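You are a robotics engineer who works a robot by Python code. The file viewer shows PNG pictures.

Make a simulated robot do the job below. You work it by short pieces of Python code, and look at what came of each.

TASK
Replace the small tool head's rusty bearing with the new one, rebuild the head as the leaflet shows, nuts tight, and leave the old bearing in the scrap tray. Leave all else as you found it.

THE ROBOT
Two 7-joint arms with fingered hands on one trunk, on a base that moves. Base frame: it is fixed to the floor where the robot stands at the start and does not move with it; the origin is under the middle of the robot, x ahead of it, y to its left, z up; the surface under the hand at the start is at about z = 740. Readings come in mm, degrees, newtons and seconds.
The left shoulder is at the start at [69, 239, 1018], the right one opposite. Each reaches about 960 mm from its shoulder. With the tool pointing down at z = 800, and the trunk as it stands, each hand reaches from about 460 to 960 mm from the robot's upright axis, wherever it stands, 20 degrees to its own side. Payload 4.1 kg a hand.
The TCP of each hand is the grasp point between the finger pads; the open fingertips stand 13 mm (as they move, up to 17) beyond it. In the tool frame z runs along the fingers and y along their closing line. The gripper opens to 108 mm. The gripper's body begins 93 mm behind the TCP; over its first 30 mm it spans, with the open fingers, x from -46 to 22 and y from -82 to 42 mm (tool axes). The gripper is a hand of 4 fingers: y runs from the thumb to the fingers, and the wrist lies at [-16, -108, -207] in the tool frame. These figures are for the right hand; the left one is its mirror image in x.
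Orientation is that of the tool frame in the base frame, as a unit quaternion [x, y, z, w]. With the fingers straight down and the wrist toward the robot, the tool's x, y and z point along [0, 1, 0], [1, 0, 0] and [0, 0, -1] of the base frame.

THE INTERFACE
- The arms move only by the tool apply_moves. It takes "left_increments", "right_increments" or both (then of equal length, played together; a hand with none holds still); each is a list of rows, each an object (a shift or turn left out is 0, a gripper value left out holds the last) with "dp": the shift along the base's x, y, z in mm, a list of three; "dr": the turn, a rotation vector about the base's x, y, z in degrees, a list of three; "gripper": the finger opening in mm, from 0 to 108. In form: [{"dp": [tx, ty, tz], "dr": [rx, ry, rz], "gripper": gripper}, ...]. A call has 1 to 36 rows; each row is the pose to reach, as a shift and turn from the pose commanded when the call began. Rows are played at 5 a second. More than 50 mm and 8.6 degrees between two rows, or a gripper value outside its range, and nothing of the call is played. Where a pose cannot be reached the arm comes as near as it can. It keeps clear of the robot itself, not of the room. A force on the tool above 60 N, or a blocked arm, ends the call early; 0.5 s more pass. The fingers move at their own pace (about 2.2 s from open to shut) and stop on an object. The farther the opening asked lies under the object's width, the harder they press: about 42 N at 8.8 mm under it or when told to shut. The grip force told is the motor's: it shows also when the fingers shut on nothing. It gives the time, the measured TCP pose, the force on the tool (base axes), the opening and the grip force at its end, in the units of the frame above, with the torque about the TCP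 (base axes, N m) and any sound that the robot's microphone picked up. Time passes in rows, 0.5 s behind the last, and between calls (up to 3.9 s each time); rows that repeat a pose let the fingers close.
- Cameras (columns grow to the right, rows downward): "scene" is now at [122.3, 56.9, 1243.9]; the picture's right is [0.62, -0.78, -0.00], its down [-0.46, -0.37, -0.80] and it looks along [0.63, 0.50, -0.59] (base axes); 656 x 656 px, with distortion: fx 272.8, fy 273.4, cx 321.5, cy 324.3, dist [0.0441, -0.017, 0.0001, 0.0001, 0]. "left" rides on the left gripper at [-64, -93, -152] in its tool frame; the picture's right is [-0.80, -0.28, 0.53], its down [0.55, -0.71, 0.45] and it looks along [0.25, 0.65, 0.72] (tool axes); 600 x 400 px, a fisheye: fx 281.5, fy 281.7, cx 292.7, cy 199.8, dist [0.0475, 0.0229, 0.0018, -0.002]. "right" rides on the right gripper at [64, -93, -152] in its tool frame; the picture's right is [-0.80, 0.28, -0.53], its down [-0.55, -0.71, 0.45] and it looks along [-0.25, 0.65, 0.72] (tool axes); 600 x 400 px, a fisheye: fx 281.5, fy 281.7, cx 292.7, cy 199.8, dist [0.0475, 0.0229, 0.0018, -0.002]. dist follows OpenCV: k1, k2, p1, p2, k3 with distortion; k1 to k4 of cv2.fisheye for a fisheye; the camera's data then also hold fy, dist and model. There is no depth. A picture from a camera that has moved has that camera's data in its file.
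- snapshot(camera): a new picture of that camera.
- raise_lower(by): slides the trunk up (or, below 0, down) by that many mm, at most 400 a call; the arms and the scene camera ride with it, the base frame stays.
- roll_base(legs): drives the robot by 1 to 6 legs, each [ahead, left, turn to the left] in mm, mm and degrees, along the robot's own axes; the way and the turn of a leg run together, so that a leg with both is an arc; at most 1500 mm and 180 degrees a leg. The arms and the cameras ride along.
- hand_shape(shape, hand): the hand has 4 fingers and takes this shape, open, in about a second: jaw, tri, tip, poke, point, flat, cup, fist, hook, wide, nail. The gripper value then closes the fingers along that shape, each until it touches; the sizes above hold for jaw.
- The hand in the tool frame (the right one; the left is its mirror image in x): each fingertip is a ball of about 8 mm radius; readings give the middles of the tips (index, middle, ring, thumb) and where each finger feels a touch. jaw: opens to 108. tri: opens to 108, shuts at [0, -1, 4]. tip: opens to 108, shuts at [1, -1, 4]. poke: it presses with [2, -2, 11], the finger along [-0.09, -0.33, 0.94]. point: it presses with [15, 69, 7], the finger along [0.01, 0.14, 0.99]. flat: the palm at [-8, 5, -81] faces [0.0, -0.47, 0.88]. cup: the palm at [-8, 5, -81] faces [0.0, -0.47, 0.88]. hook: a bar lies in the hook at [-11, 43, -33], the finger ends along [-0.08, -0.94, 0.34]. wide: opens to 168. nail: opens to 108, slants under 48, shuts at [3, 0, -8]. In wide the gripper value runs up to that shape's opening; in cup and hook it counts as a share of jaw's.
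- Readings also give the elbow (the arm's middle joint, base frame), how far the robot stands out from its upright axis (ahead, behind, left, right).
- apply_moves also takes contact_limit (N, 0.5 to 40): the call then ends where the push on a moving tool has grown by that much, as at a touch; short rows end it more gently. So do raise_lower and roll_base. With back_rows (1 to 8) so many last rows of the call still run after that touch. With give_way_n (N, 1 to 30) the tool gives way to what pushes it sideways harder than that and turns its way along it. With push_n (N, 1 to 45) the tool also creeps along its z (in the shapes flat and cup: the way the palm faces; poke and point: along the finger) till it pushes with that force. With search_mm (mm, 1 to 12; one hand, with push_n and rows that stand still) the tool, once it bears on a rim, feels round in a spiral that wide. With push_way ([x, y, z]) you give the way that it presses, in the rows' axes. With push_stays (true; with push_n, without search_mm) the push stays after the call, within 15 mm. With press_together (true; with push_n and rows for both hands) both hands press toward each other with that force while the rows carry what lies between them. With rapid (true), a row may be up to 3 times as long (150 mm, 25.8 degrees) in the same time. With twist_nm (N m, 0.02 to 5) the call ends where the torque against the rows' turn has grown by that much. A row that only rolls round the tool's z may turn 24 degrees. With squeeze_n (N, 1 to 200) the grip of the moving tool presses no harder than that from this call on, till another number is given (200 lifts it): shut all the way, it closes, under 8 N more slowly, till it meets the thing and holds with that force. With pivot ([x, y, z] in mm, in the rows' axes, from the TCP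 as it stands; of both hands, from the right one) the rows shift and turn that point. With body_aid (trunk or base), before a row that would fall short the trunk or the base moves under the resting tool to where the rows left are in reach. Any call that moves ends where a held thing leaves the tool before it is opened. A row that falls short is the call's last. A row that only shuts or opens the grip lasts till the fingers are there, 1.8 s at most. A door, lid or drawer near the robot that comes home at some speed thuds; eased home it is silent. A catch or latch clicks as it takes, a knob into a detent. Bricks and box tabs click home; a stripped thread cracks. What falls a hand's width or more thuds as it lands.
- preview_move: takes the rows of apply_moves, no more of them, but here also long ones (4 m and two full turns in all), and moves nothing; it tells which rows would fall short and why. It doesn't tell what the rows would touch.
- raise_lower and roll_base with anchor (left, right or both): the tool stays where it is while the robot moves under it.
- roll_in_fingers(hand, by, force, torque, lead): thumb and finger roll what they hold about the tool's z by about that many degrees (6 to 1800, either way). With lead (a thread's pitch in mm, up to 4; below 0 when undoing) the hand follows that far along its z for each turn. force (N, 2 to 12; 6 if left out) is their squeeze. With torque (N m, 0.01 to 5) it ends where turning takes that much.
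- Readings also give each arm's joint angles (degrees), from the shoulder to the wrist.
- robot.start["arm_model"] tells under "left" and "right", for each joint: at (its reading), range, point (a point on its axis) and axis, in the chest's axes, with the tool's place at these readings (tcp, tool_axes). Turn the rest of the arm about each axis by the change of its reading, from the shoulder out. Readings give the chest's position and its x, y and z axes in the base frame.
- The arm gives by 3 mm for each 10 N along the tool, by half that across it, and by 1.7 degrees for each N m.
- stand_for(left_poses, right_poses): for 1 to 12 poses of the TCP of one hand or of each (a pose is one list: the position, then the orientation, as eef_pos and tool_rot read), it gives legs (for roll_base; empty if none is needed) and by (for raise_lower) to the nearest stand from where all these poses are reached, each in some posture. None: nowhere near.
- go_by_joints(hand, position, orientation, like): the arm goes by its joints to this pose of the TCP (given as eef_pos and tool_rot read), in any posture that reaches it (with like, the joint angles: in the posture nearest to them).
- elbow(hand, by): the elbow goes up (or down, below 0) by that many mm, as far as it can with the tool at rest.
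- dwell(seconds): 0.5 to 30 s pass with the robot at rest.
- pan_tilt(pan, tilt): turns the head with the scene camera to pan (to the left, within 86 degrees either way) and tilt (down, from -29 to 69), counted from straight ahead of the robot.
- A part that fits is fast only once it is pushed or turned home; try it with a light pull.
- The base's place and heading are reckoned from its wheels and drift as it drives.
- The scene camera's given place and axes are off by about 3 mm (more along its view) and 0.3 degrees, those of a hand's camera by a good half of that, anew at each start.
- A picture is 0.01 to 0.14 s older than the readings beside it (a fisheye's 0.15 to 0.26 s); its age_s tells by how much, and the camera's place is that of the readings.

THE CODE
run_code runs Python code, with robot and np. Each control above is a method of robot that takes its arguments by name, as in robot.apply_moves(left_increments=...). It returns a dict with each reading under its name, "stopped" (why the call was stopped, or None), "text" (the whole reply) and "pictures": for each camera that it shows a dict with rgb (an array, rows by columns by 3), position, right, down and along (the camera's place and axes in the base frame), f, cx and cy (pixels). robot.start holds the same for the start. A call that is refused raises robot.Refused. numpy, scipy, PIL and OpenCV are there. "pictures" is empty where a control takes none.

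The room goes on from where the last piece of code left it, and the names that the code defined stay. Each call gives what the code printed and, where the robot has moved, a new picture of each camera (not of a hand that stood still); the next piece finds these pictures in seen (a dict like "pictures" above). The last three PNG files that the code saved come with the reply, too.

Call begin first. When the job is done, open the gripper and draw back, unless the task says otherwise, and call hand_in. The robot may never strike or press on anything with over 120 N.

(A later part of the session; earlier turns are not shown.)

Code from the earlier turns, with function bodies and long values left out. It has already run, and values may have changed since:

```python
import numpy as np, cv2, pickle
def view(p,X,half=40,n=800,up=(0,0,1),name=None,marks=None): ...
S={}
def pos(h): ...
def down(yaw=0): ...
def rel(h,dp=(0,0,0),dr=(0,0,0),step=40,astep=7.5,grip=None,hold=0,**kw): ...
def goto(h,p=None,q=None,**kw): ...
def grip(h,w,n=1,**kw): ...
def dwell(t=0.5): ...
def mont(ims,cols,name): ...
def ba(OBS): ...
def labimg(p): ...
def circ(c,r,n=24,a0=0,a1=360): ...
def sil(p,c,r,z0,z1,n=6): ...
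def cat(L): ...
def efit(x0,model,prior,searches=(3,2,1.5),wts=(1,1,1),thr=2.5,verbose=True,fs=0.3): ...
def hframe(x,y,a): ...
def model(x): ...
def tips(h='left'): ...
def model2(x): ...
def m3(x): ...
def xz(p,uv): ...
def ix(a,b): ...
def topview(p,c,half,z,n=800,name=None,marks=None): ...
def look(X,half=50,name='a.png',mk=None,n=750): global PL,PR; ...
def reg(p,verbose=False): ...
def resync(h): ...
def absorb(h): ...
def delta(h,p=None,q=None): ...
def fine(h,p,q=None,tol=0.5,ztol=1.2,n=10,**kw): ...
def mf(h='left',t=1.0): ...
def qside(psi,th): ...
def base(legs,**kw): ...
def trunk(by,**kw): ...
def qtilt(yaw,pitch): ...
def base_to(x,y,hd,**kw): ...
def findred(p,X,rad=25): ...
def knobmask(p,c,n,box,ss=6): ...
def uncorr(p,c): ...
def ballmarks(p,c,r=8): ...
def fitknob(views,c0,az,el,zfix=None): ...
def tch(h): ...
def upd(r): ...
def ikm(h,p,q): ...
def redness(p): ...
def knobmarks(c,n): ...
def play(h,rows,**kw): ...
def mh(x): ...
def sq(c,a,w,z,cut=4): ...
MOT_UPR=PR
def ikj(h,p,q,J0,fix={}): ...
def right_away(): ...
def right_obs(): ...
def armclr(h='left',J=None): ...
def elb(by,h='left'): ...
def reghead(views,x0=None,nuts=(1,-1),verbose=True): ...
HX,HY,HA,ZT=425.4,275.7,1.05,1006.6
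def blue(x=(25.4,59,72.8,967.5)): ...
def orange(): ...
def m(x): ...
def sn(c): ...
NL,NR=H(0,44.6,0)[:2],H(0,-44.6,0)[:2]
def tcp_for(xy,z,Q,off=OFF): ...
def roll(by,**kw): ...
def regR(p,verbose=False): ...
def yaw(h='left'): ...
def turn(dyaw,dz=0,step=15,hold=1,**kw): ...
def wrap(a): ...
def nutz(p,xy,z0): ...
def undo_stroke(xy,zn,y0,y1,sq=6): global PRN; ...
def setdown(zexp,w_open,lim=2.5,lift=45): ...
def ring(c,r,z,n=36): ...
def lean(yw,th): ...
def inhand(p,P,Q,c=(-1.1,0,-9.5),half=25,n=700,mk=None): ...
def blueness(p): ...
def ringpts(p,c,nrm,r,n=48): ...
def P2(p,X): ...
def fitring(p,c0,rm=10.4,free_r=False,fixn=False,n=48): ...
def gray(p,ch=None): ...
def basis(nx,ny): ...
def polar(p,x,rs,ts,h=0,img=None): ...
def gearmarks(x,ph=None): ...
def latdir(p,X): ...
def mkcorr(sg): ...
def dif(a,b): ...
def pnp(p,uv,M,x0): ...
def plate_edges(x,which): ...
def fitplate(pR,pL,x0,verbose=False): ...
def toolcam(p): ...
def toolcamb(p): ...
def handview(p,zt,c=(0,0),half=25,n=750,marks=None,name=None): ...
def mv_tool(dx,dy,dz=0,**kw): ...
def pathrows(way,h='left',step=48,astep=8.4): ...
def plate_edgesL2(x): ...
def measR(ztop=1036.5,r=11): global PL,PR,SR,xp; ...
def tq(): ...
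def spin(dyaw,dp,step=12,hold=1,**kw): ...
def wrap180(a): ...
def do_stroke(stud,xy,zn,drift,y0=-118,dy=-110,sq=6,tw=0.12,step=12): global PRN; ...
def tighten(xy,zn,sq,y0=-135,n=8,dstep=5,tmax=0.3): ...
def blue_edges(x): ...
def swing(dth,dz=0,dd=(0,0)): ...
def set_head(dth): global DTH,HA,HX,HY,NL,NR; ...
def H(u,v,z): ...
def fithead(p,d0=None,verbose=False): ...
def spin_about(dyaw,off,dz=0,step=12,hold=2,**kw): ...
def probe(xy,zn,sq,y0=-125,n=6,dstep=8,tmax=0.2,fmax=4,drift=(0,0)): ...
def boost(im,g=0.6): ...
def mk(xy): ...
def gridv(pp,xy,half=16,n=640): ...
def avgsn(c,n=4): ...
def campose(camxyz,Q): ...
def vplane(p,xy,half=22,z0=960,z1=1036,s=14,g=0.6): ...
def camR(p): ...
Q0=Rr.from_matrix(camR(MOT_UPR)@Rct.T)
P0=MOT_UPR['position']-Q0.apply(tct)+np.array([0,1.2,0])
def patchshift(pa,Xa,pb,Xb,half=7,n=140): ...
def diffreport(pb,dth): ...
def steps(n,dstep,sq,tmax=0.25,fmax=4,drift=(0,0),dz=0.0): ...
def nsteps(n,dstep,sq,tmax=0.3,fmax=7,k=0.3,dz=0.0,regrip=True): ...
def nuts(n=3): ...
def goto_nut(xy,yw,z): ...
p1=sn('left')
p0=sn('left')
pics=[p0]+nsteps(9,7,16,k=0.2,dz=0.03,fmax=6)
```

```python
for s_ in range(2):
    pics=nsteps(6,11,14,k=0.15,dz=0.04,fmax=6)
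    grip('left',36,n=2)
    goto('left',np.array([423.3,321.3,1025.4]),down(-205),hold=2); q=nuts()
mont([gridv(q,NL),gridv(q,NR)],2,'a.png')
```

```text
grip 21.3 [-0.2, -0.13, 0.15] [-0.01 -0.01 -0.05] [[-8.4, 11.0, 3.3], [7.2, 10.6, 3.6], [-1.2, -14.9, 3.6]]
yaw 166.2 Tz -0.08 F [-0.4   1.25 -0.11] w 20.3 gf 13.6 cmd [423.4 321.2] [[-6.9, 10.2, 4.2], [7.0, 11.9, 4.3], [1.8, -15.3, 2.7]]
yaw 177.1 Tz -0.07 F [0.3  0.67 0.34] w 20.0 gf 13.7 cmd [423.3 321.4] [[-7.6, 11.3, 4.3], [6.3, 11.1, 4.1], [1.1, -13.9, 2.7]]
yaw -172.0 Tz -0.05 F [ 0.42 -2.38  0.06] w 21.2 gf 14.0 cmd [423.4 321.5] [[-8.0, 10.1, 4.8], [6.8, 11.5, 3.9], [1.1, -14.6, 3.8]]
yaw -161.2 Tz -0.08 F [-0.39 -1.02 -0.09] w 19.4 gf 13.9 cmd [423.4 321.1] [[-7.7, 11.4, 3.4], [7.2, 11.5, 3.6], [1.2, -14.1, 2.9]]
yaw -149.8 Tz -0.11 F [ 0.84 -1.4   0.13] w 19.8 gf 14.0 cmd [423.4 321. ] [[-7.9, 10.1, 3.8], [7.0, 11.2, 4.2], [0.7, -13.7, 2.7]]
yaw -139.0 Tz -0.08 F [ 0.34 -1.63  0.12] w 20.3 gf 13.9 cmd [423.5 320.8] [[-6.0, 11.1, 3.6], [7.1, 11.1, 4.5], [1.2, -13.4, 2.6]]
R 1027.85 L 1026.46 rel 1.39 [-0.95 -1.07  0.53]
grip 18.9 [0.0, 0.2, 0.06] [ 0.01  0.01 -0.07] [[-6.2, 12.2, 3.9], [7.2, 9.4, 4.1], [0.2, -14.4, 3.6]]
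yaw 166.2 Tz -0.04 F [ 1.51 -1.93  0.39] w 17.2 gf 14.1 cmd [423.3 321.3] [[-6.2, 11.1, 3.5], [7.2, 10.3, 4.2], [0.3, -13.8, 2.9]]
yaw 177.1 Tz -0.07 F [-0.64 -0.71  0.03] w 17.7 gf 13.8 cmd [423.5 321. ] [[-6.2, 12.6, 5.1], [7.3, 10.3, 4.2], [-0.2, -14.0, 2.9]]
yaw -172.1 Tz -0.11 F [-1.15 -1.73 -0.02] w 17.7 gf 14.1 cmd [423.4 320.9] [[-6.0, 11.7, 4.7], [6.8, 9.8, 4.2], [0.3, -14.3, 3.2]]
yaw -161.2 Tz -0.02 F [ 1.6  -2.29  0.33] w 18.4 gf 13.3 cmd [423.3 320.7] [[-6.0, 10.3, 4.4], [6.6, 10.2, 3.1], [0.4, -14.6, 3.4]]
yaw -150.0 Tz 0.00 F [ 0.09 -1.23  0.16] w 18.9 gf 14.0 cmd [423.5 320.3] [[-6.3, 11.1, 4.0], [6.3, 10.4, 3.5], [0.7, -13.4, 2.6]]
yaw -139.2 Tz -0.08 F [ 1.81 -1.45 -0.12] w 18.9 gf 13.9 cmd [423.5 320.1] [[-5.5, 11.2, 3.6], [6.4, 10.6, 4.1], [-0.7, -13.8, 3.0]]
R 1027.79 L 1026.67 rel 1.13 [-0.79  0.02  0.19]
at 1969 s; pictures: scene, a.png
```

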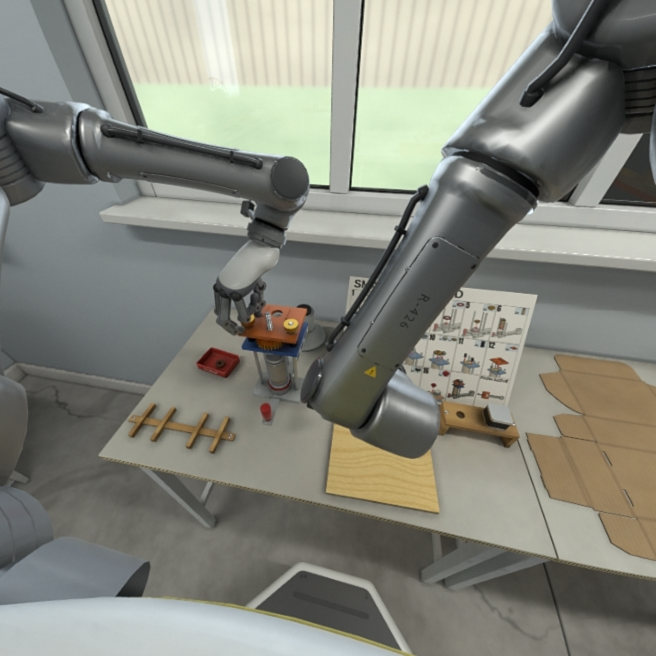

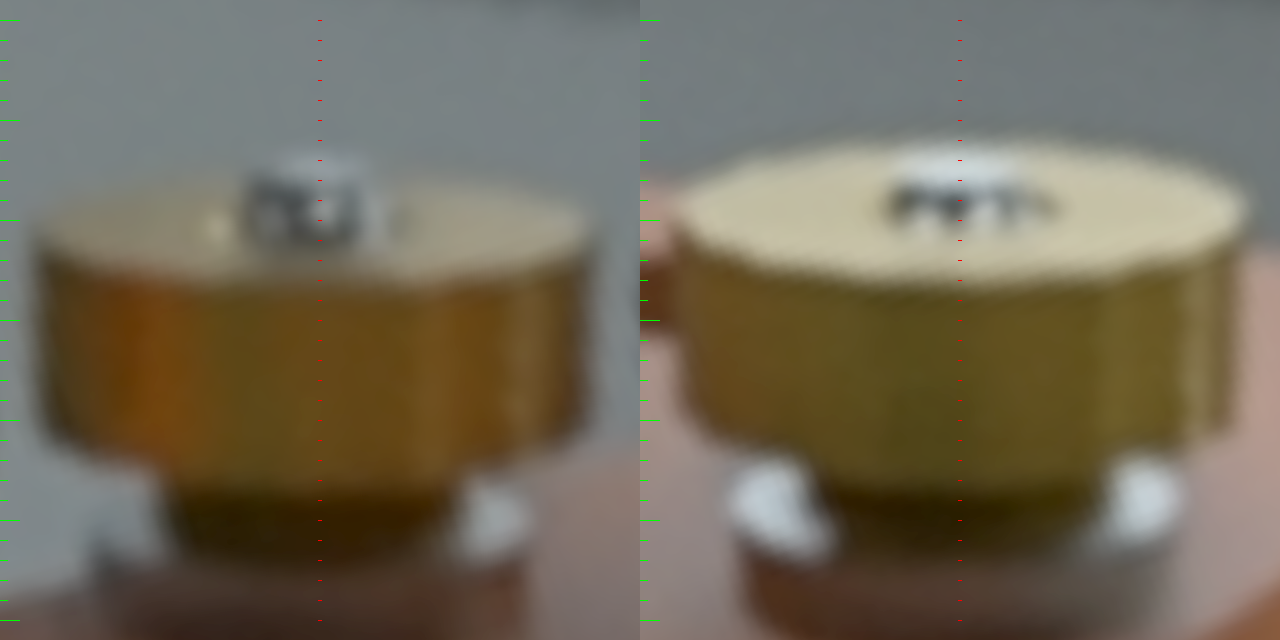

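```python
goto_nut((425.8,232.2),-130,1026.0)
for s_ in range(2):
    p0=sn('left')
    pics=[p0]+nsteps(6,-11,14,k=0.15,dz=-0.04,fmax=6,tmax=0.22)
    grip('left',36,n=2)
    goto('left',np.array([425.8,232.2,1025.8]),down(-130),hold=2)
q=nuts()
mont([handview(p,-1.6,half=25,n=500,marks=[(0.7,0.2)]) for p in pics],3,'a.png')
```

```text
left t 1973.3 pos [ 426.8  232.1 1025.4] rpy [   0.07    0.15 -129.77] F [0.0, -0.1, 0.0] T [0.01, -0.02, 0.02] w 35.8 gf 0.0 stop: None
   > left_mean force: [0.48, 0.14, -0.3]
   > right_mean force: [-0.07, 0.25, 0.42]
   > left joints allow a turn about the tool's z of: [140.0, -60.0]
grip 20.0 [-0.62, -0.32, -0.19] [-0.01  0.    0.  ] [[-6.9, 13.2, 5.4], [7.9, 10.6, 3.8], [0.8, -13.2, 3.3]]
yaw -140.8 Tz 0.01 F [-1.09  0.02 -0.22] w 20.1 gf 9.8 cmd [425.8 232.1] [[-7.1, 12.0, 5.0], [7.0, 10.8, 3.7], [0.2, -13.0, 2.8]]
yaw -152.0 Tz 0.00 F [-0.8   0.61 -0.11] w 19.9 gf 10.0 cmd [425.7 232.1] [[-8.2, 13.2, 4.9], [7.1, 11.6, 4.5], [-0.2, -13.5, 3.1]]
yaw -162.8 Tz 0.05 F [0.44 0.99 0.61] w 19.1 gf 9.3 cmd [425.5 232.2] [[-6.5, 10.8, 4.6], [6.9, 10.5, 3.1], [-0.3, -13.4, 2.6]]
yaw -173.8 Tz 0.04 F [-0.45  0.85  0.58] w 18.6 gf 10.1 cmd [425.6 232.4] [[-6.6, 11.4, 5.3], [7.5, 10.6, 4.1], [0.9, -12.3, 3.7]]
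yaw 175.4 Tz 0.06 F [-0.4   0.42 -0.01] w 19.7 gf 14.1 cmd [425.5 232.5] [[-7.2, 11.5, 4.4], [7.5, 11.3, 4.0], [-0.6, -12.5, 2.6]]
yaw 164.2 Tz 0.08 F [1.08 0.67 0.49] w 18.8 gf 13.4 cmd [425.5 232.6] [[-7.0, 11.0, 5.4], [6.3, 10.9, 4.0], [0.2, -14.1, 2.6]]
grip 20.5 [-0.02, 0.21, 0.12] [ 0.01 -0.01  0.02] [[-7.1, 10.6, 3.9], [7.2, 12.2, 2.8], [0.8, -13.1, 2.7]]
yaw -141.1 Tz 0.02 F [ 0.87  1.47 -0.04] w 20.2 gf 14.0 cmd [425.8 232.2] [[-7.0, 12.3, 3.8], [7.8, 11.8, 3.6], [2.1, -13.2, 3.6]]
yaw -151.8 Tz 0.06 F [-0.26 -0.18 -0.14] w 19.5 gf 14.3 cmd [425.9 232.5] [[-6.6, 12.5, 4.1], [6.5, 13.0, 3.7], [0.9, -12.9, 3.3]]
yaw -163.2 Tz 0.04 F [0.84 0.92 1.14] w 19.5 gf 13.8 cmd [425.9 232.4] [[-6.8, 11.7, 4.1], [6.0, 12.9, 3.9], [1.5, -13.1, 3.1]]
yaw -173.8 Tz 0.06 F [-1.35  0.03  0.04] w 19.4 gf 14.4 cmd [426.  232.6] [[-6.6, 12.4, 3.7], [5.7, 12.3, 4.1], [1.2, -12.7, 3.2]]
yaw 175.2 Tz 0.04 F [1.91 1.65 0.27] w 19.5 gf 14.0 cmd [425.8 232.6] [[-7.1, 11.7, 3.8], [7.1, 12.5, 4.0], [1.2, -12.8, 2.8]]
yaw 164.1 Tz 0.07 F [-0.44 -1.14  0.08] w 19.5 gf 13.7 cmd [426.1 232.8] [[-6.5, 11.8, 3.3], [7.6, 12.6, 3.4], [0.7, -13.4, 2.8]]
R 1027.44 L 1026.66 rel 0.78 [-0.93  0.4   0.4 ]
at 2000 s; pictures: scene, left, a.png
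```

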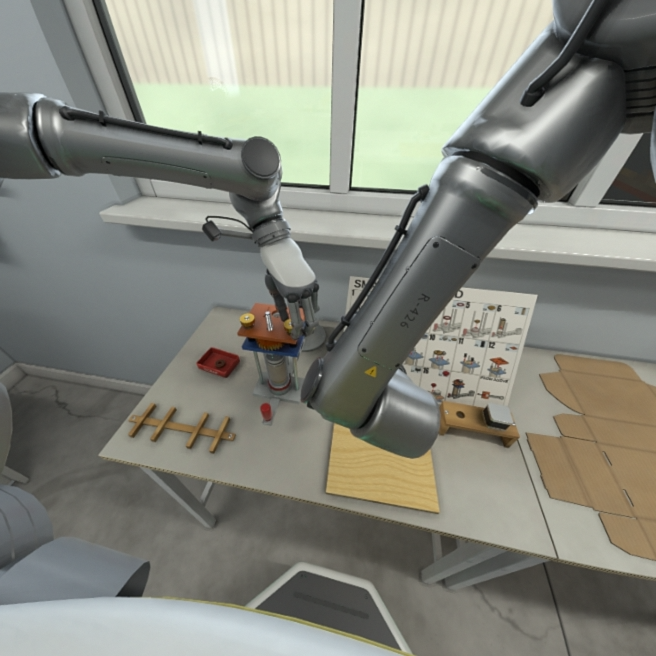

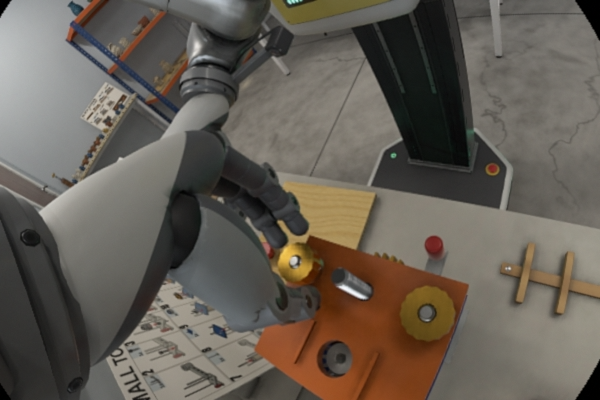

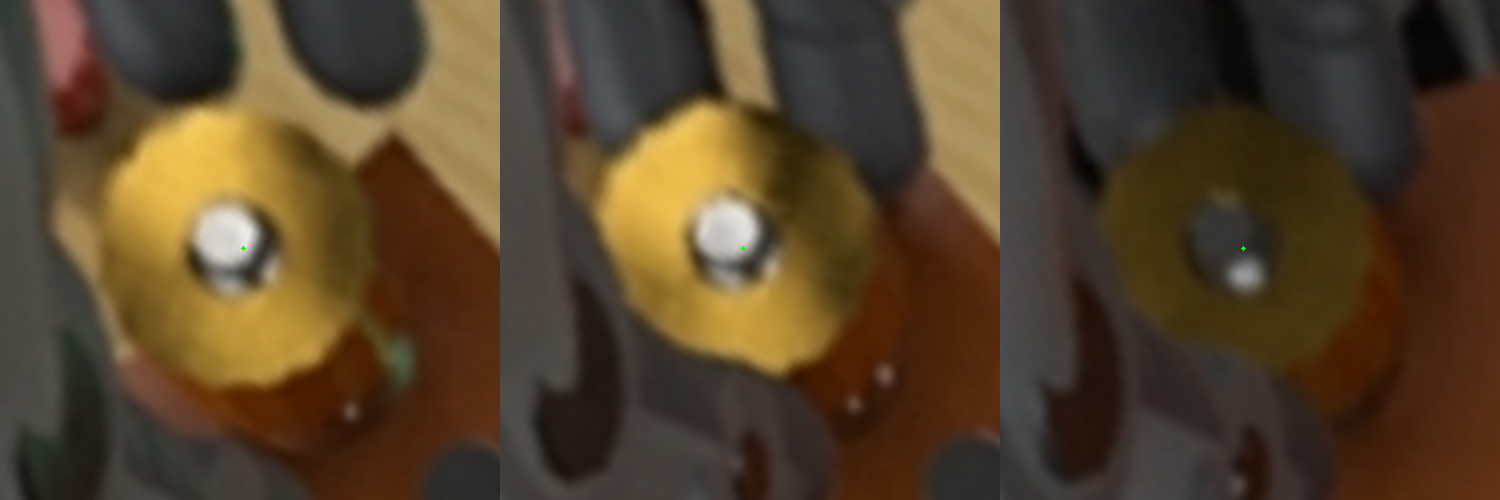

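```python
for s_ in range(3):
    pics=nsteps(6,-11,16,k=0.15,dz=-0.04,fmax=6,tmax=0.2)
    tz=tq()[2]
    grip('left',36,n=2)
    goto('left',np.array([425.8,232.0,1025.4]),down(-130),hold=2)
    q=nuts()
    if tz>0.2: break
```

```text
grip 21.4 [-0.24, -0.14, 0.3] [ 0.   -0.02  0.  ] [[-7.4, 10.3, 4.0], [6.8, 11.1, 3.3], [1.3, -15.3, 3.0]]
yaw -140.9 Tz 0.06 F [-0.55 -0.97  0.91] w 19.5 gf 16.0 cmd [425.8 232.2] [[-8.0, 11.1, 3.7], [8.8, 11.6, 4.1], [-0.1, -15.4, 3.3]]
yaw -151.8 Tz 0.10 F [-0.61 -2.06  0.45] w 19.1 gf 16.4 cmd [425.7 232. ] [[-9.3, 10.5, 4.9], [7.3, 9.6, 4.2], [-1.0, -15.1, 3.4]]
yaw -162.8 Tz -0.01 F [-1.52 -1.27 -0.18] w 19.1 gf 11.2 cmd [425.6 231.7] [[-7.7, 11.4, 5.0], [7.0, 10.1, 4.1], [-1.5, -14.0, 3.1]]
yaw -173.7 Tz 0.08 F [-2.53 -0.09  0.  ] w 19.4 gf 15.9 cmd [425.4 231.5] [[-8.1, 11.1, 4.9], [7.5, 10.0, 4.2], [-1.5, -13.7, 3.5]]
yaw 175.4 Tz 0.06 F [-1.78  0.4   0.27] w 19.7 gf 15.5 cmd [425.  231.5] [[-8.0, 11.2, 4.0], [6.6, 9.2, 4.2], [-0.3, -13.8, 2.2]]
yaw 164.2 Tz 0.04 F [-1.77  0.36 -0.25] w 19.3 gf 15.7 cmd [424.7 231.6] [[-9.4, 10.7, 5.4], [6.4, 8.6, 3.9], [0.4, -14.1, 2.1]]
R 1027.32 L 1026.75 rel 0.56 [-0.57  0.56  0.15]
grip 22.0 [-0.3, -0.34, -0.06] [ 0.01  0.01 -0.04] [[-5.5, 11.6, 4.3], [6.9, 9.6, 3.7], [-0.6, -14.3, 3.3]]
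yaw -140.8 Tz 0.08 F [0.54 0.1  1.88] w 19.8 gf 15.9 cmd [425.7 232. ] [[-6.4, 11.9, 4.3], [6.6, 9.9, 4.6], [1.4, -13.6, 2.9]]
yaw -151.8 Tz 0.08 F [-0.72  0.72  0.05] w 19.8 gf 15.7 cmd [425.8 232.1] [[-6.6, 11.6, 3.4], [7.2, 9.9, 4.3], [0.7, -14.9, 2.4]]
yaw -162.8 Tz 0.07 F [-1.39  0.02  0.02] w 20.0 gf 16.1 cmd [425.7 232.2] [[-7.0, 11.3, 3.5], [6.7, 11.1, 3.8], [0.6, -13.8, 2.3]]
yaw -173.7 Tz 0.07 F [-2.17 -0.05 -0.04] w 20.2 gf 15.9 cmd [425.5 232.2] [[-7.4, 11.6, 4.7], [6.9, 11.1, 4.4], [1.2, -13.9, 1.9]]
yaw 175.1 Tz 0.10 F [-0.32 -0.48  0.  ] w 19.5 gf 16.1 cmd [425.2 232.2] [[-6.7, 11.9, 4.0], [6.9, 10.8, 4.2], [0.9, -14.2, 2.4]]
yaw 164.2 Tz 0.12 F [-1.01  0.9   0.04] w 19.6 gf 16.4 cmd [425.1 232.1] [[-6.2, 11.8, 3.7], [6.7, 11.8, 4.0], [1.1, -13.7, 2.3]]
R 1027.08 L 1026.74 rel 0.34 [-0.83  0.59  0.28]
grip 17.1 [0.71, 0.0, 0.29] [ 0.02 -0.01  0.06] [[-6.9, 11.0, 4.0], [5.7, 11.8, 4.3], [1.2, -14.7, 2.7]]
yaw -140.9 Tz 0.11 F [0.94 0.13 0.11] w 17.1 gf 15.6 cmd [425.9 232. ] [[-7.6, 11.7, 5.1], [5.3, 11.5, 3.7], [1.2, -13.6, 3.8]]
yaw -151.8 Tz 0.07 F [ 0.76 -0.97  0.09] w 17.4 gf 11.7 cmd [426. 232.] [[-7.6, 12.1, 4.7], [5.8, 12.6, 4.4], [-2.0, -13.8, 3.0]]
yaw -162.8 Tz 0.14 F [-0.61 -2.46 -0.14] w 17.9 gf 16.0 cmd [426.2 231.9] [[-9.0, 11.9, 6.2], [6.0, 11.1, 3.1], [-1.2, -13.1, 2.6]]
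yaw -174.0 Tz 0.09 F [-2.57 -1.97 -0.18] w 18.4 gf 15.9 cmd [426.1 231.5] [[-9.1, 13.3, 5.2], [5.5, 10.4, 3.1], [-1.5, -13.2, 3.6]]
yaw 175.3 Tz 0.20 F [-2.29 -1.76 -0.21] w 18.3 gf 16.0 cmd [425.7 231.2] [[-10.6, 12.8, 4.9], [6.1, 10.1, 3.4], [-0.9, -12.8, 2.7]]
yaw 164.2 Tz 0.18 F [-1.99 -0.11 -0.03] w 17.4 gf 15.9 cmd [425.3 230.9] [[-8.1, 14.3, 5.3], [6.3, 9.5, 3.7], [0.3, -12.3, 2.6]]
R 1026.59 L 1026.49 rel 0.10 [-0.13 -0.37 -0.16]
at 2041 s; pictures: scene
```

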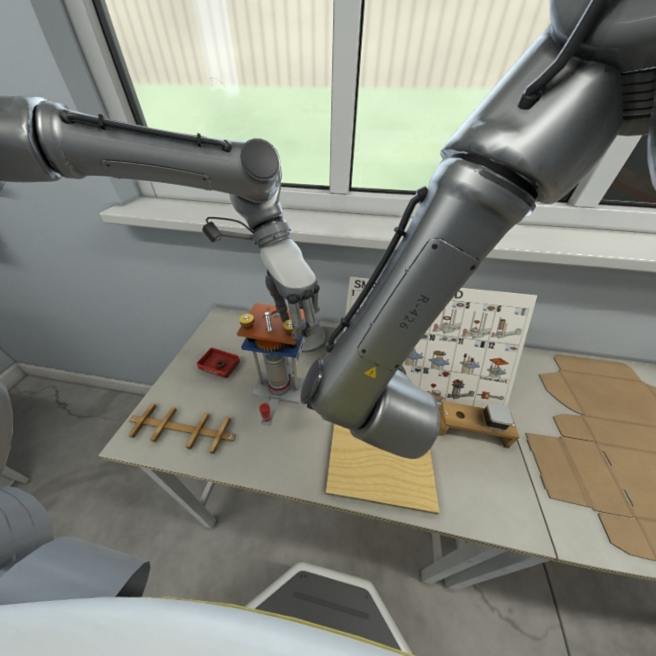

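```python
goto_nut((424.3,321.0),-140,1025.2)
p0=sn('left'); handview(p0,-1.6,half=25,n=600,marks=[(0.7,0.2)],name='a.png')
```

```text
left t 2044.2 pos [ 423.5  320.4 1025.8] rpy [   0.2    -0.16 -140.05] F [0.8, 1.2, 0.3] T [-0.03, 0.0, -0.04] w 36.7 gf 0.0 stop: None
   > left_mean force: [-0.09, -0.22, 0.14]
   > right_mean force: [-0.19, 0.03, -0.2]
   > left joints allow a turn about the tool's z of: [120.0, -100.0]
at 2044 s; pictures: scene, left, a.png
```

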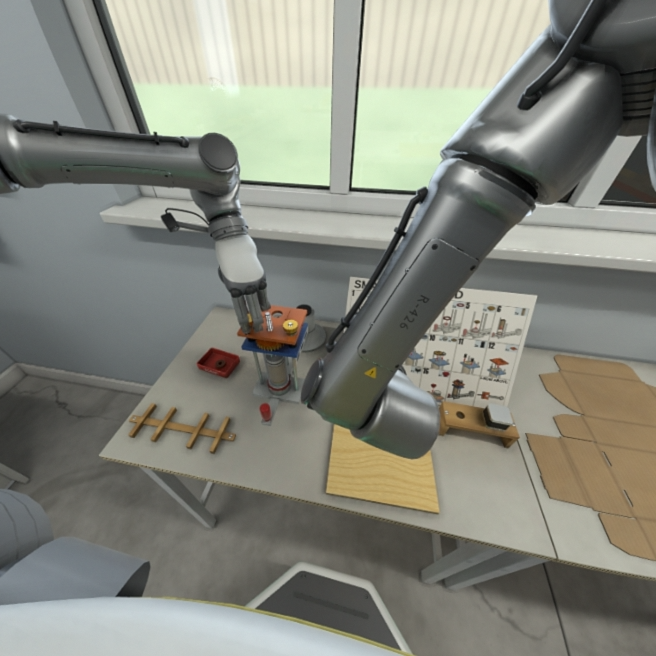

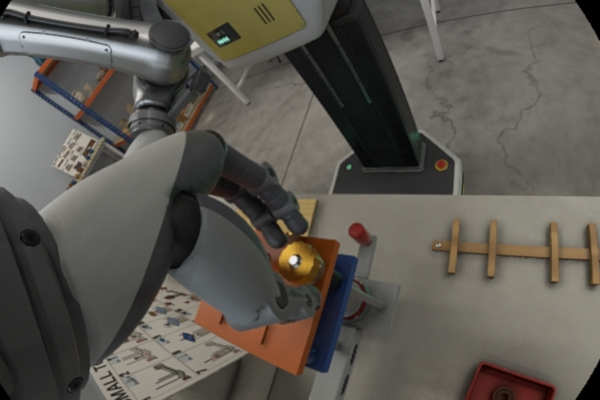

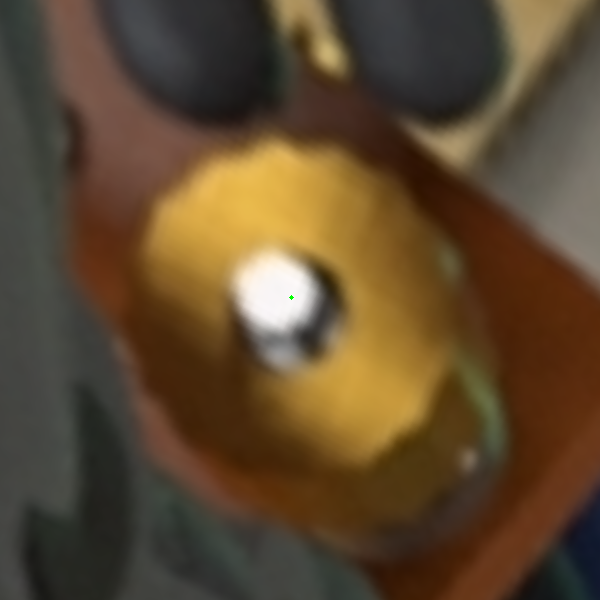

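```python
pics=nsteps(8,-6,18,k=0.2,dz=-0.02,fmax=6,tmax=0.2)
grip('left',36,n=2); rel('left',(0,0,55)); q=nuts()
```

```text
grip 19.2 [-0.08, -0.17, 0.16] [ 0.   -0.02 -0.01] [[-6.1, 10.8, 4.4], [6.8, 9.6, 3.9], [0.5, -15.1, 3.1]]
yaw -145.9 Tz 0.10 F [-1.56 -0.09 -0.13] w 18.3 gf 17.6 cmd [424.2 320.9] [[-7.4, 10.0, 4.4], [6.9, 10.2, 4.4], [1.1, -13.5, 3.0]]
yaw -151.6 Tz 0.13 F [-1.39 -0.11  0.18] w 18.2 gf 17.6 cmd [423.9 320.9] [[-7.4, 11.3, 4.3], [7.3, 10.6, 3.5], [0.9, -14.3, 3.9]]
yaw -157.8 Tz 0.14 F [-0.71  0.11 -0.15] w 18.2 gf 18.0 cmd [423.6 320.9] [[-7.2, 11.6, 4.4], [8.2, 10.1, 3.6], [1.5, -13.1, 2.8]]
yaw -163.3 Tz 0.15 F [ 1.4  -0.4   0.77] w 17.8 gf 18.0 cmd [423.5 320.9] [[-6.6, 10.1, 4.1], [6.1, 9.2, 3.8], [0.8, -15.4, 3.4]]
yaw -169.5 Tz 0.14 F [-0.8   0.25  0.33] w 18.4 gf 18.1 cmd [423.7 320.8] [[-6.4, 11.1, 3.6], [6.3, 9.1, 4.5], [1.3, -13.0, 1.9]]
yaw -175.7 Tz 0.16 F [0.75 1.02 0.68] w 18.1 gf 18.1 cmd [423.6 320.8] [[-7.3, 11.1, 4.3], [6.0, 9.7, 3.9], [1.2, -15.6, 2.9]]
yaw 178.2 Tz 0.15 F [-1.06  0.1  -0.1 ] w 18.2 gf 17.9 cmd [423.7 321.1] [[-7.0, 10.9, 4.3], [5.4, 10.0, 4.5], [0.7, -14.0, 1.9]]
yaw 172.3 Tz 0.17 F [-1.64 -0.95  0.  ] w 17.9 gf 18.3 cmd [423.5 321.1] [[-6.4, 10.7, 3.8], [6.2, 11.2, 4.0], [0.8, -14.2, 2.0]]
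R 1026.80 L 1026.42 rel 0.38 [-0.16  0.2   0.38]
at 2059 s; pictures: scene, left
```

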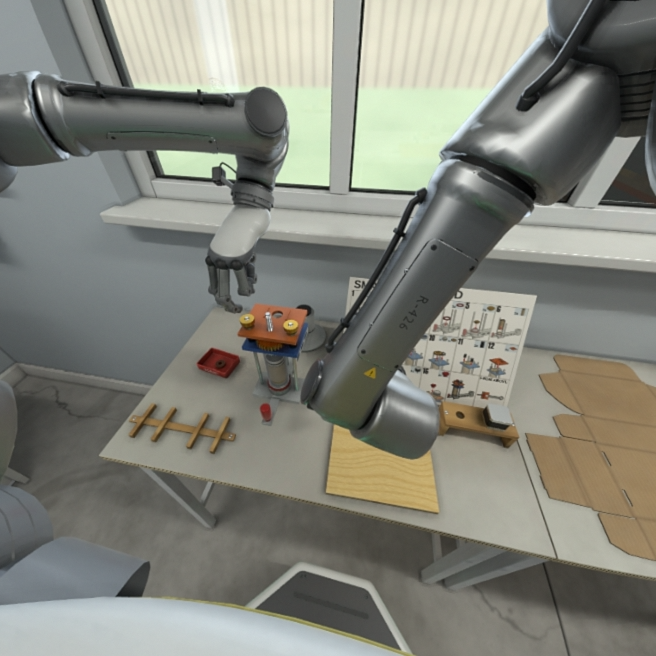

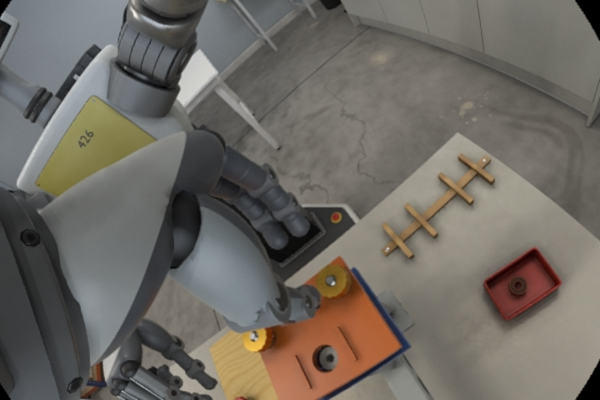

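```python
goto_nut((425.9,231.8),-135,1025.2)
p0=sn('left')
pics=[p0]+nsteps(8,-6,20,k=0.2,dz=-0.02,fmax=6,tmax=0.24)
grip('left',36,n=2); rel('left',(0,0,55)); q=nuts()
mont([handview(p,-1.6,half=25,n=500,marks=[(0.7,0.2)]) for p in pics],3,'a.png')
```

```text
left t 2063.4 pos [ 426.8  232.7 1025.4] rpy [  -0.15    0.06 -134.92] F [0.4, -0.2, -0.2] T [0.05, -0.04, 0.0] w 36.5 gf 0.1 stop: None
   > left_mean force: [0.22, 0.22, -0.37]
   > right_mean force: [0.11, 0.11, 0.4]
   > left joints allow a turn about the tool's z of: [130.0, -70.0]
grip 17.9 [0.29, -0.87, -0.06] [-0.03  0.03  0.01] [[-9.0, 11.9, 4.5], [6.1, 12.5, 4.0], [-1.1, -13.4, 2.7]]
yaw -140.9 Tz 0.11 F [ 2.8  -1.61  0.03] w 16.5 gf 20.0 cmd [426.1 231.7] [[-8.5, 12.8, 5.4], [5.0, 10.6, 3.5], [-0.9, -12.6, 2.6]]
yaw -146.5 Tz 0.16 F [ 2.78 -1.51  0.21] w 16.5 gf 20.4 cmd [426.6 231.4] [[-9.0, 13.1, 4.9], [5.3, 10.1, 2.1], [-0.8, -12.2, 2.7]]
yaw -152.4 Tz 0.22 F [ 2.97 -2.2  -0.06] w 15.4 gf 20.0 cmd [427.2 231.1] [[-8.8, 12.3, 4.8], [5.7, 9.3, 2.7], [0.0, -13.6, 3.4]]
yaw -159.2 Tz 0.00 F [ 3.36 -3.93  0.04] w 15.5 gf 20.1 cmd [427.8 230.7] [[-9.1, 12.9, 4.7], [3.9, 8.0, 3.3], [-2.5, -12.7, 2.1]]
yaw -164.8 Tz 0.08 F [-0.01 -3.12 -0.1 ] w 14.9 gf 19.9 cmd [428.4 229.9] [[-10.8, 13.9, 5.0], [3.2, 4.3, -1.1], [-3.1, -10.9, 2.5]]
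yaw -170.5 Tz 0.19 F [-1.04 -3.93  0.38] w 14.9 gf 20.0 cmd [428.4 229.3] [[-11.0, 14.5, 5.0], [-2.2, -8.5, 2.5]]
yaw -176.8 Tz 0.11 F [-4.12 -4.78  0.03] w 15.0 gf 20.1 cmd [428.2 228.5] [[-11.7, 15.7, 5.0], [-4.9, -8.8, 2.7]]
R 1027.42 L 1027.25 rel 0.16 [-0.27 -0.   -0.36]
at 2077 s; pictures: scene, left, a.png
```

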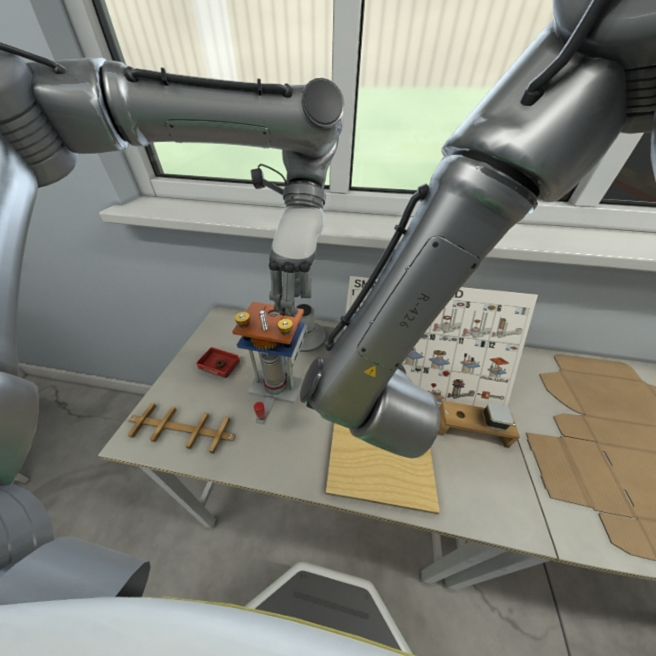

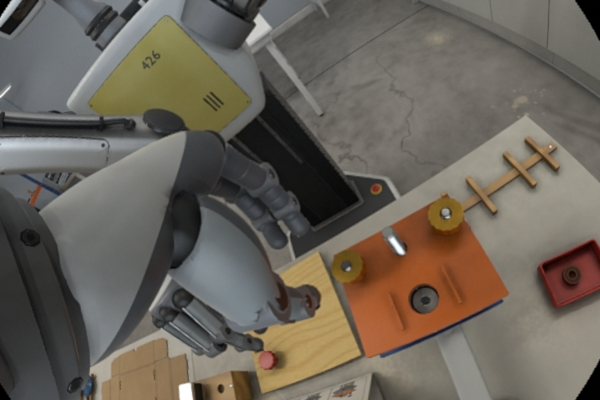

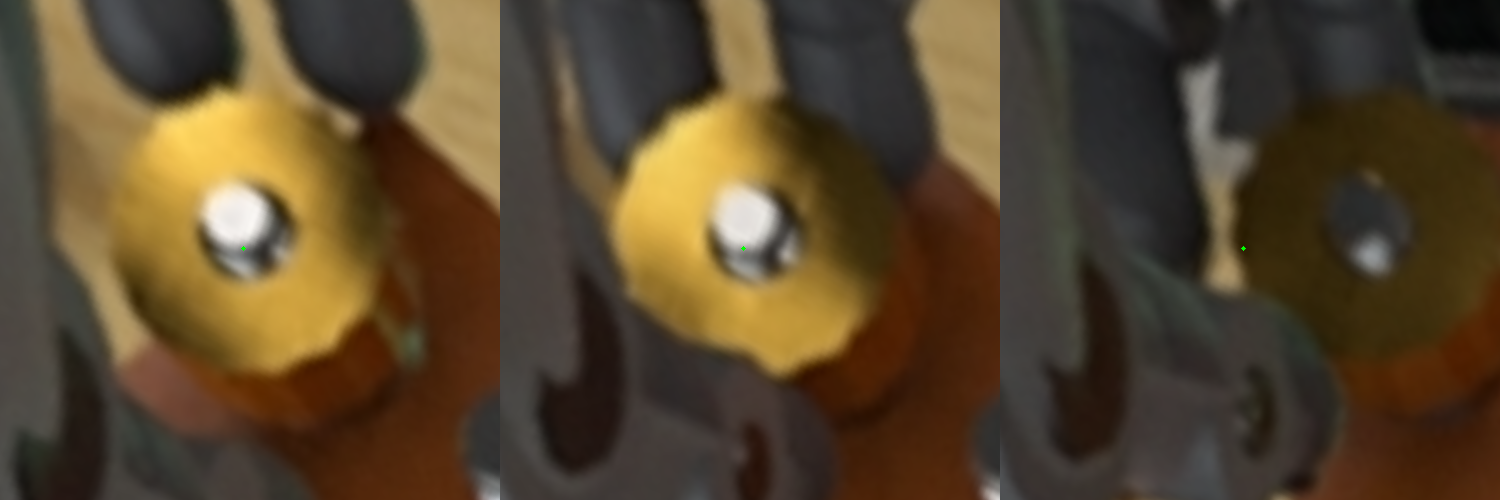

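```python
p=sn('left'); labimg(p)
for d0 in (-2,-3):
    set_head(d0); print(efit([HX,HY,1007,HA],lambda x:[(p,*plate_edgesL2(x))],(3,3,3,1),searches=(7,4,1.5)))
set_head(-2.7); pr_now=sn('right')
boost(view(pr_now,np.array([HX+10,HY,1010]),90,900,marks=[np.array([*NL,1030]),np.array([*NR,1030]),np.array([HX,HY,1048])])).save('a.png')
```

```text
n/med res [(68, 0.29)]
(array([ 425.42,  286.27, 1006.11,   -1.43]), array([0.15, 0.16, 0.38, 0.2 ]))
n/med res [(67, 0.32)]
(array([ 424.94,  286.59, 1005.13,   -1.61]), array([0.14, 0.15, 0.38, 0.17]))
at 2077 s; pictures: a.png
```

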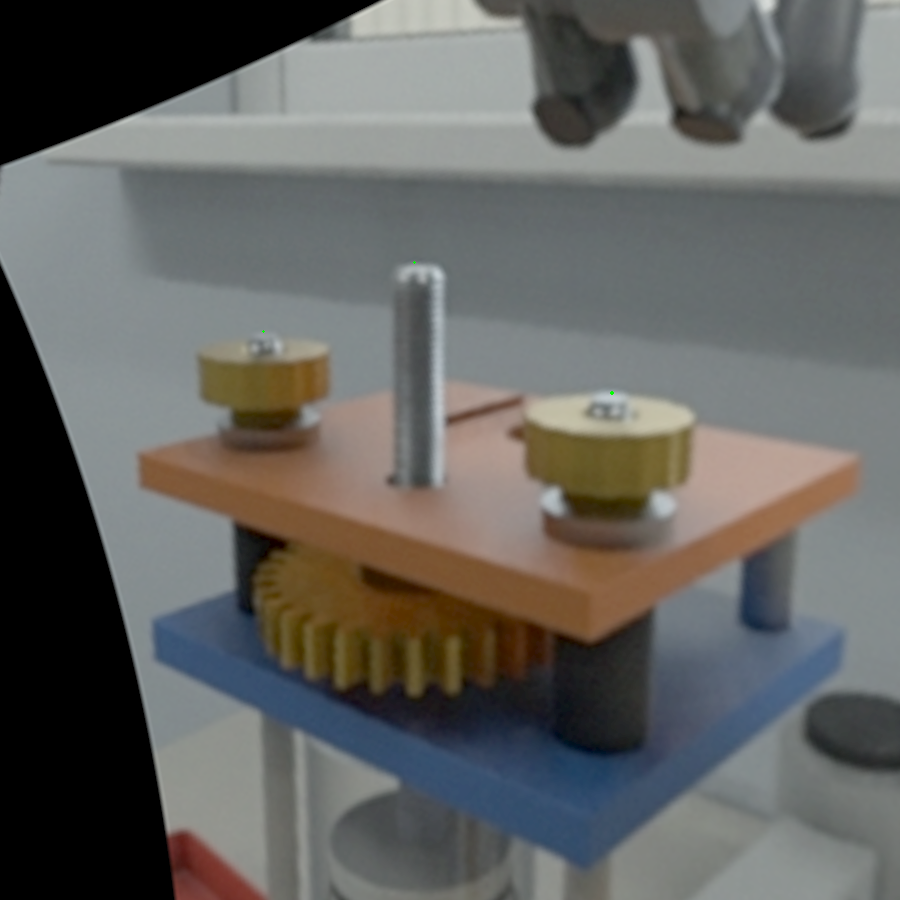

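```python
set_head(-2.55); print(NR)
goto_nut((NR[0]+0.6,NR[1]-0.3),-128,1025.2)
p0=sn('left'); handview(p0,-1.6,half=25,n=600,marks=[(0.7,0.2)],name='a.png')
```

```text
[424.38 242.13]
left t 2081.3 pos [ 425.4  242.9 1026.7] rpy [   0.15   -0.07 -128.07] F [-0.6, -0.5, -1.3] T [0.0, 0.0, 0.0] w 36.3 gf 0.0 stop: None
   > left_mean force: [0.21, 0.29, -0.24]
   > right_mean force: [0.06, -0.04, 0.19]
   > left joints allow a turn about the tool's z of: [140.0, -60.0]
at 2081 s; pictures: scene, left, a.png
```

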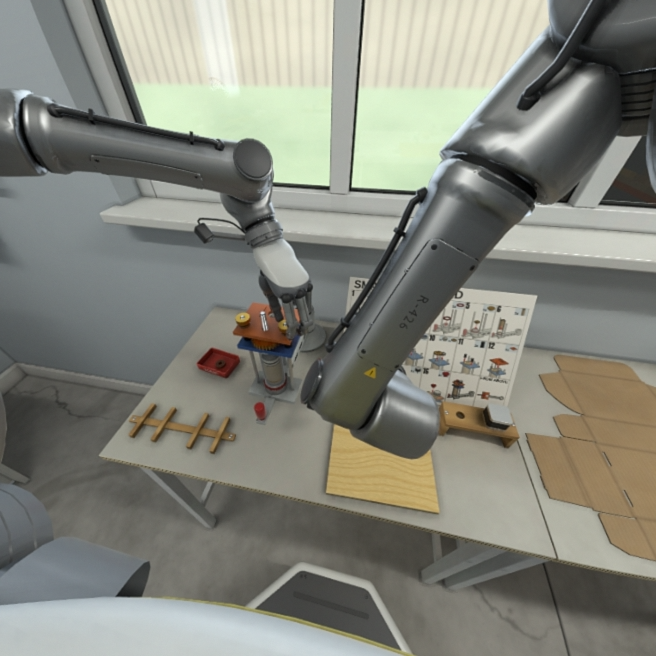

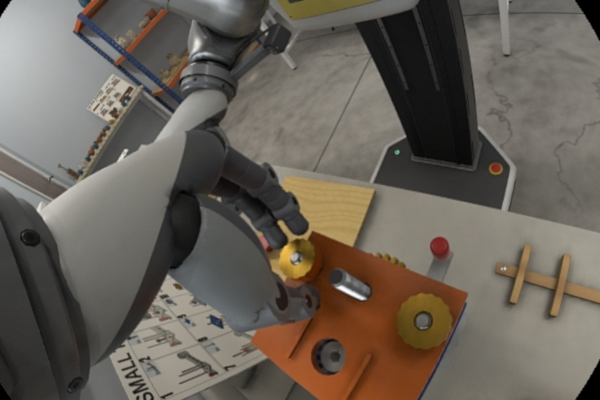

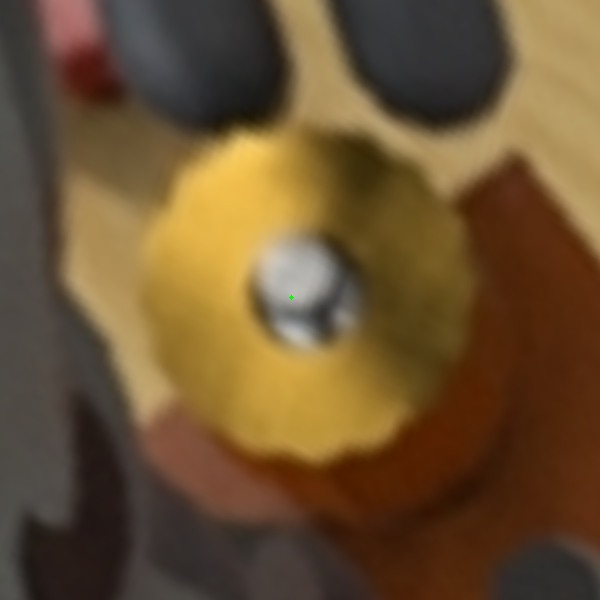

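```python
mv_tool(-0.8,0); grip('left',0,n=3,squeeze_n=9); print(S['left_mean force'],tch('left'))
for k in range(5):
    rel('left',(0.3,-2.1,0)); F=mf(); print(pos('left'),F,tq(),tch('left'))
    if np.hypot(F[0],F[1])>6: break
grip('left',36,n=2); rel('left',(0,0,55)); dwell(1)
set_head(-0.2); p=sn('left'); labimg(p); print(efit([HX,HY,1007,HA],lambda x:[(p,*plate_edgesL2(x))],(3,3,3,1),searches=(7,4,1.5)))
goto('right',P0,Q0,step=15,hold=2,contact_limit=4); fine('right',P0,Q0,tol=0.5,n=3)
PS2=avgsn('right',5); diffreport(PS2,-0.2)
set_head(0); ims=[gridv(MOT_UPR,NL),gridv(MOT_UPR,NR)]
set_head(-0.2); ims+=[gridv(PS2,NL),gridv(PS2,NR)]
mont(ims,2,'a.png')
```

```text
[0.17, 0.26, 0.16] [[-6.7, 11.5, 5.0], [5.9, 11.2, 3.9], [1.0, -13.6, 3.5]]
[ 425.4  240.3 1025.3] [1.85 0.51 0.34] [-0.02 -0.01  0.03] [[-6.7, 12.6, 3.8], [5.7, 10.8, 3.9], [1.0, -13.6, 3.2]]
[ 426.4  237.7 1025.3] [1.5  0.17 0.22] [ 0.02 -0.04  0.04] [[-7.2, 11.7, 4.4], [6.2, 11.4, 4.0], [2.2, -14.2, 2.9]]
[ 426.4  234.6 1025.8] [ 1.33 -0.16  0.24] [-0.01 -0.03  0.07] [[-6.0, 12.4, 3.7], [5.7, 12.2, 4.2], [1.1, -13.4, 3.3]]
[ 426.5  234.8 1025.4] [2.38 0.11 0.16] [-0.01 -0.02  0.07] [[-6.7, 11.2, 3.8], [5.9, 12.6, 5.0], [0.7, -13.9, 3.2]]
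[ 425.4  231.6 1025.3] [2.2  1.54 0.51] [-0.01 -0.01  0.08] [[-6.7, 11.9, 4.9], [5.1, 11.4, 5.0], [1.3, -14.2, 4.9]]
n/med res [(55, 0.15)]
(array([ 424.68,  275.34, 1007.65,    0.98]), array([0.1 , 0.12, 0.35, 0.15]))
blue L corner    [ 0.56 -2.64  0.98]
blue R corner    [ 0.4  -1.6   0.78]
spacer L bot     [ 1.32 -2.52  0.93]
spacer R bot     [ 0.72 -1.68  0.94]
orange L corner  [ 0.8  -2.56  0.97]
orange R corner  [ 0.4  -1.84  0.96]
washer L         [ 0.   -2.64  0.93]
washer R         [ 0.12 -2.28  0.93]
nut L            [ 0.   -2.72  0.95]
nut R            [ 0.   -2.4   0.93]
hole             [ 0.64 -2.32  0.98]
rod top          [ 0.96 -2.16  0.69]
at 2099 s; pictures: scene, right, left, a.png
```

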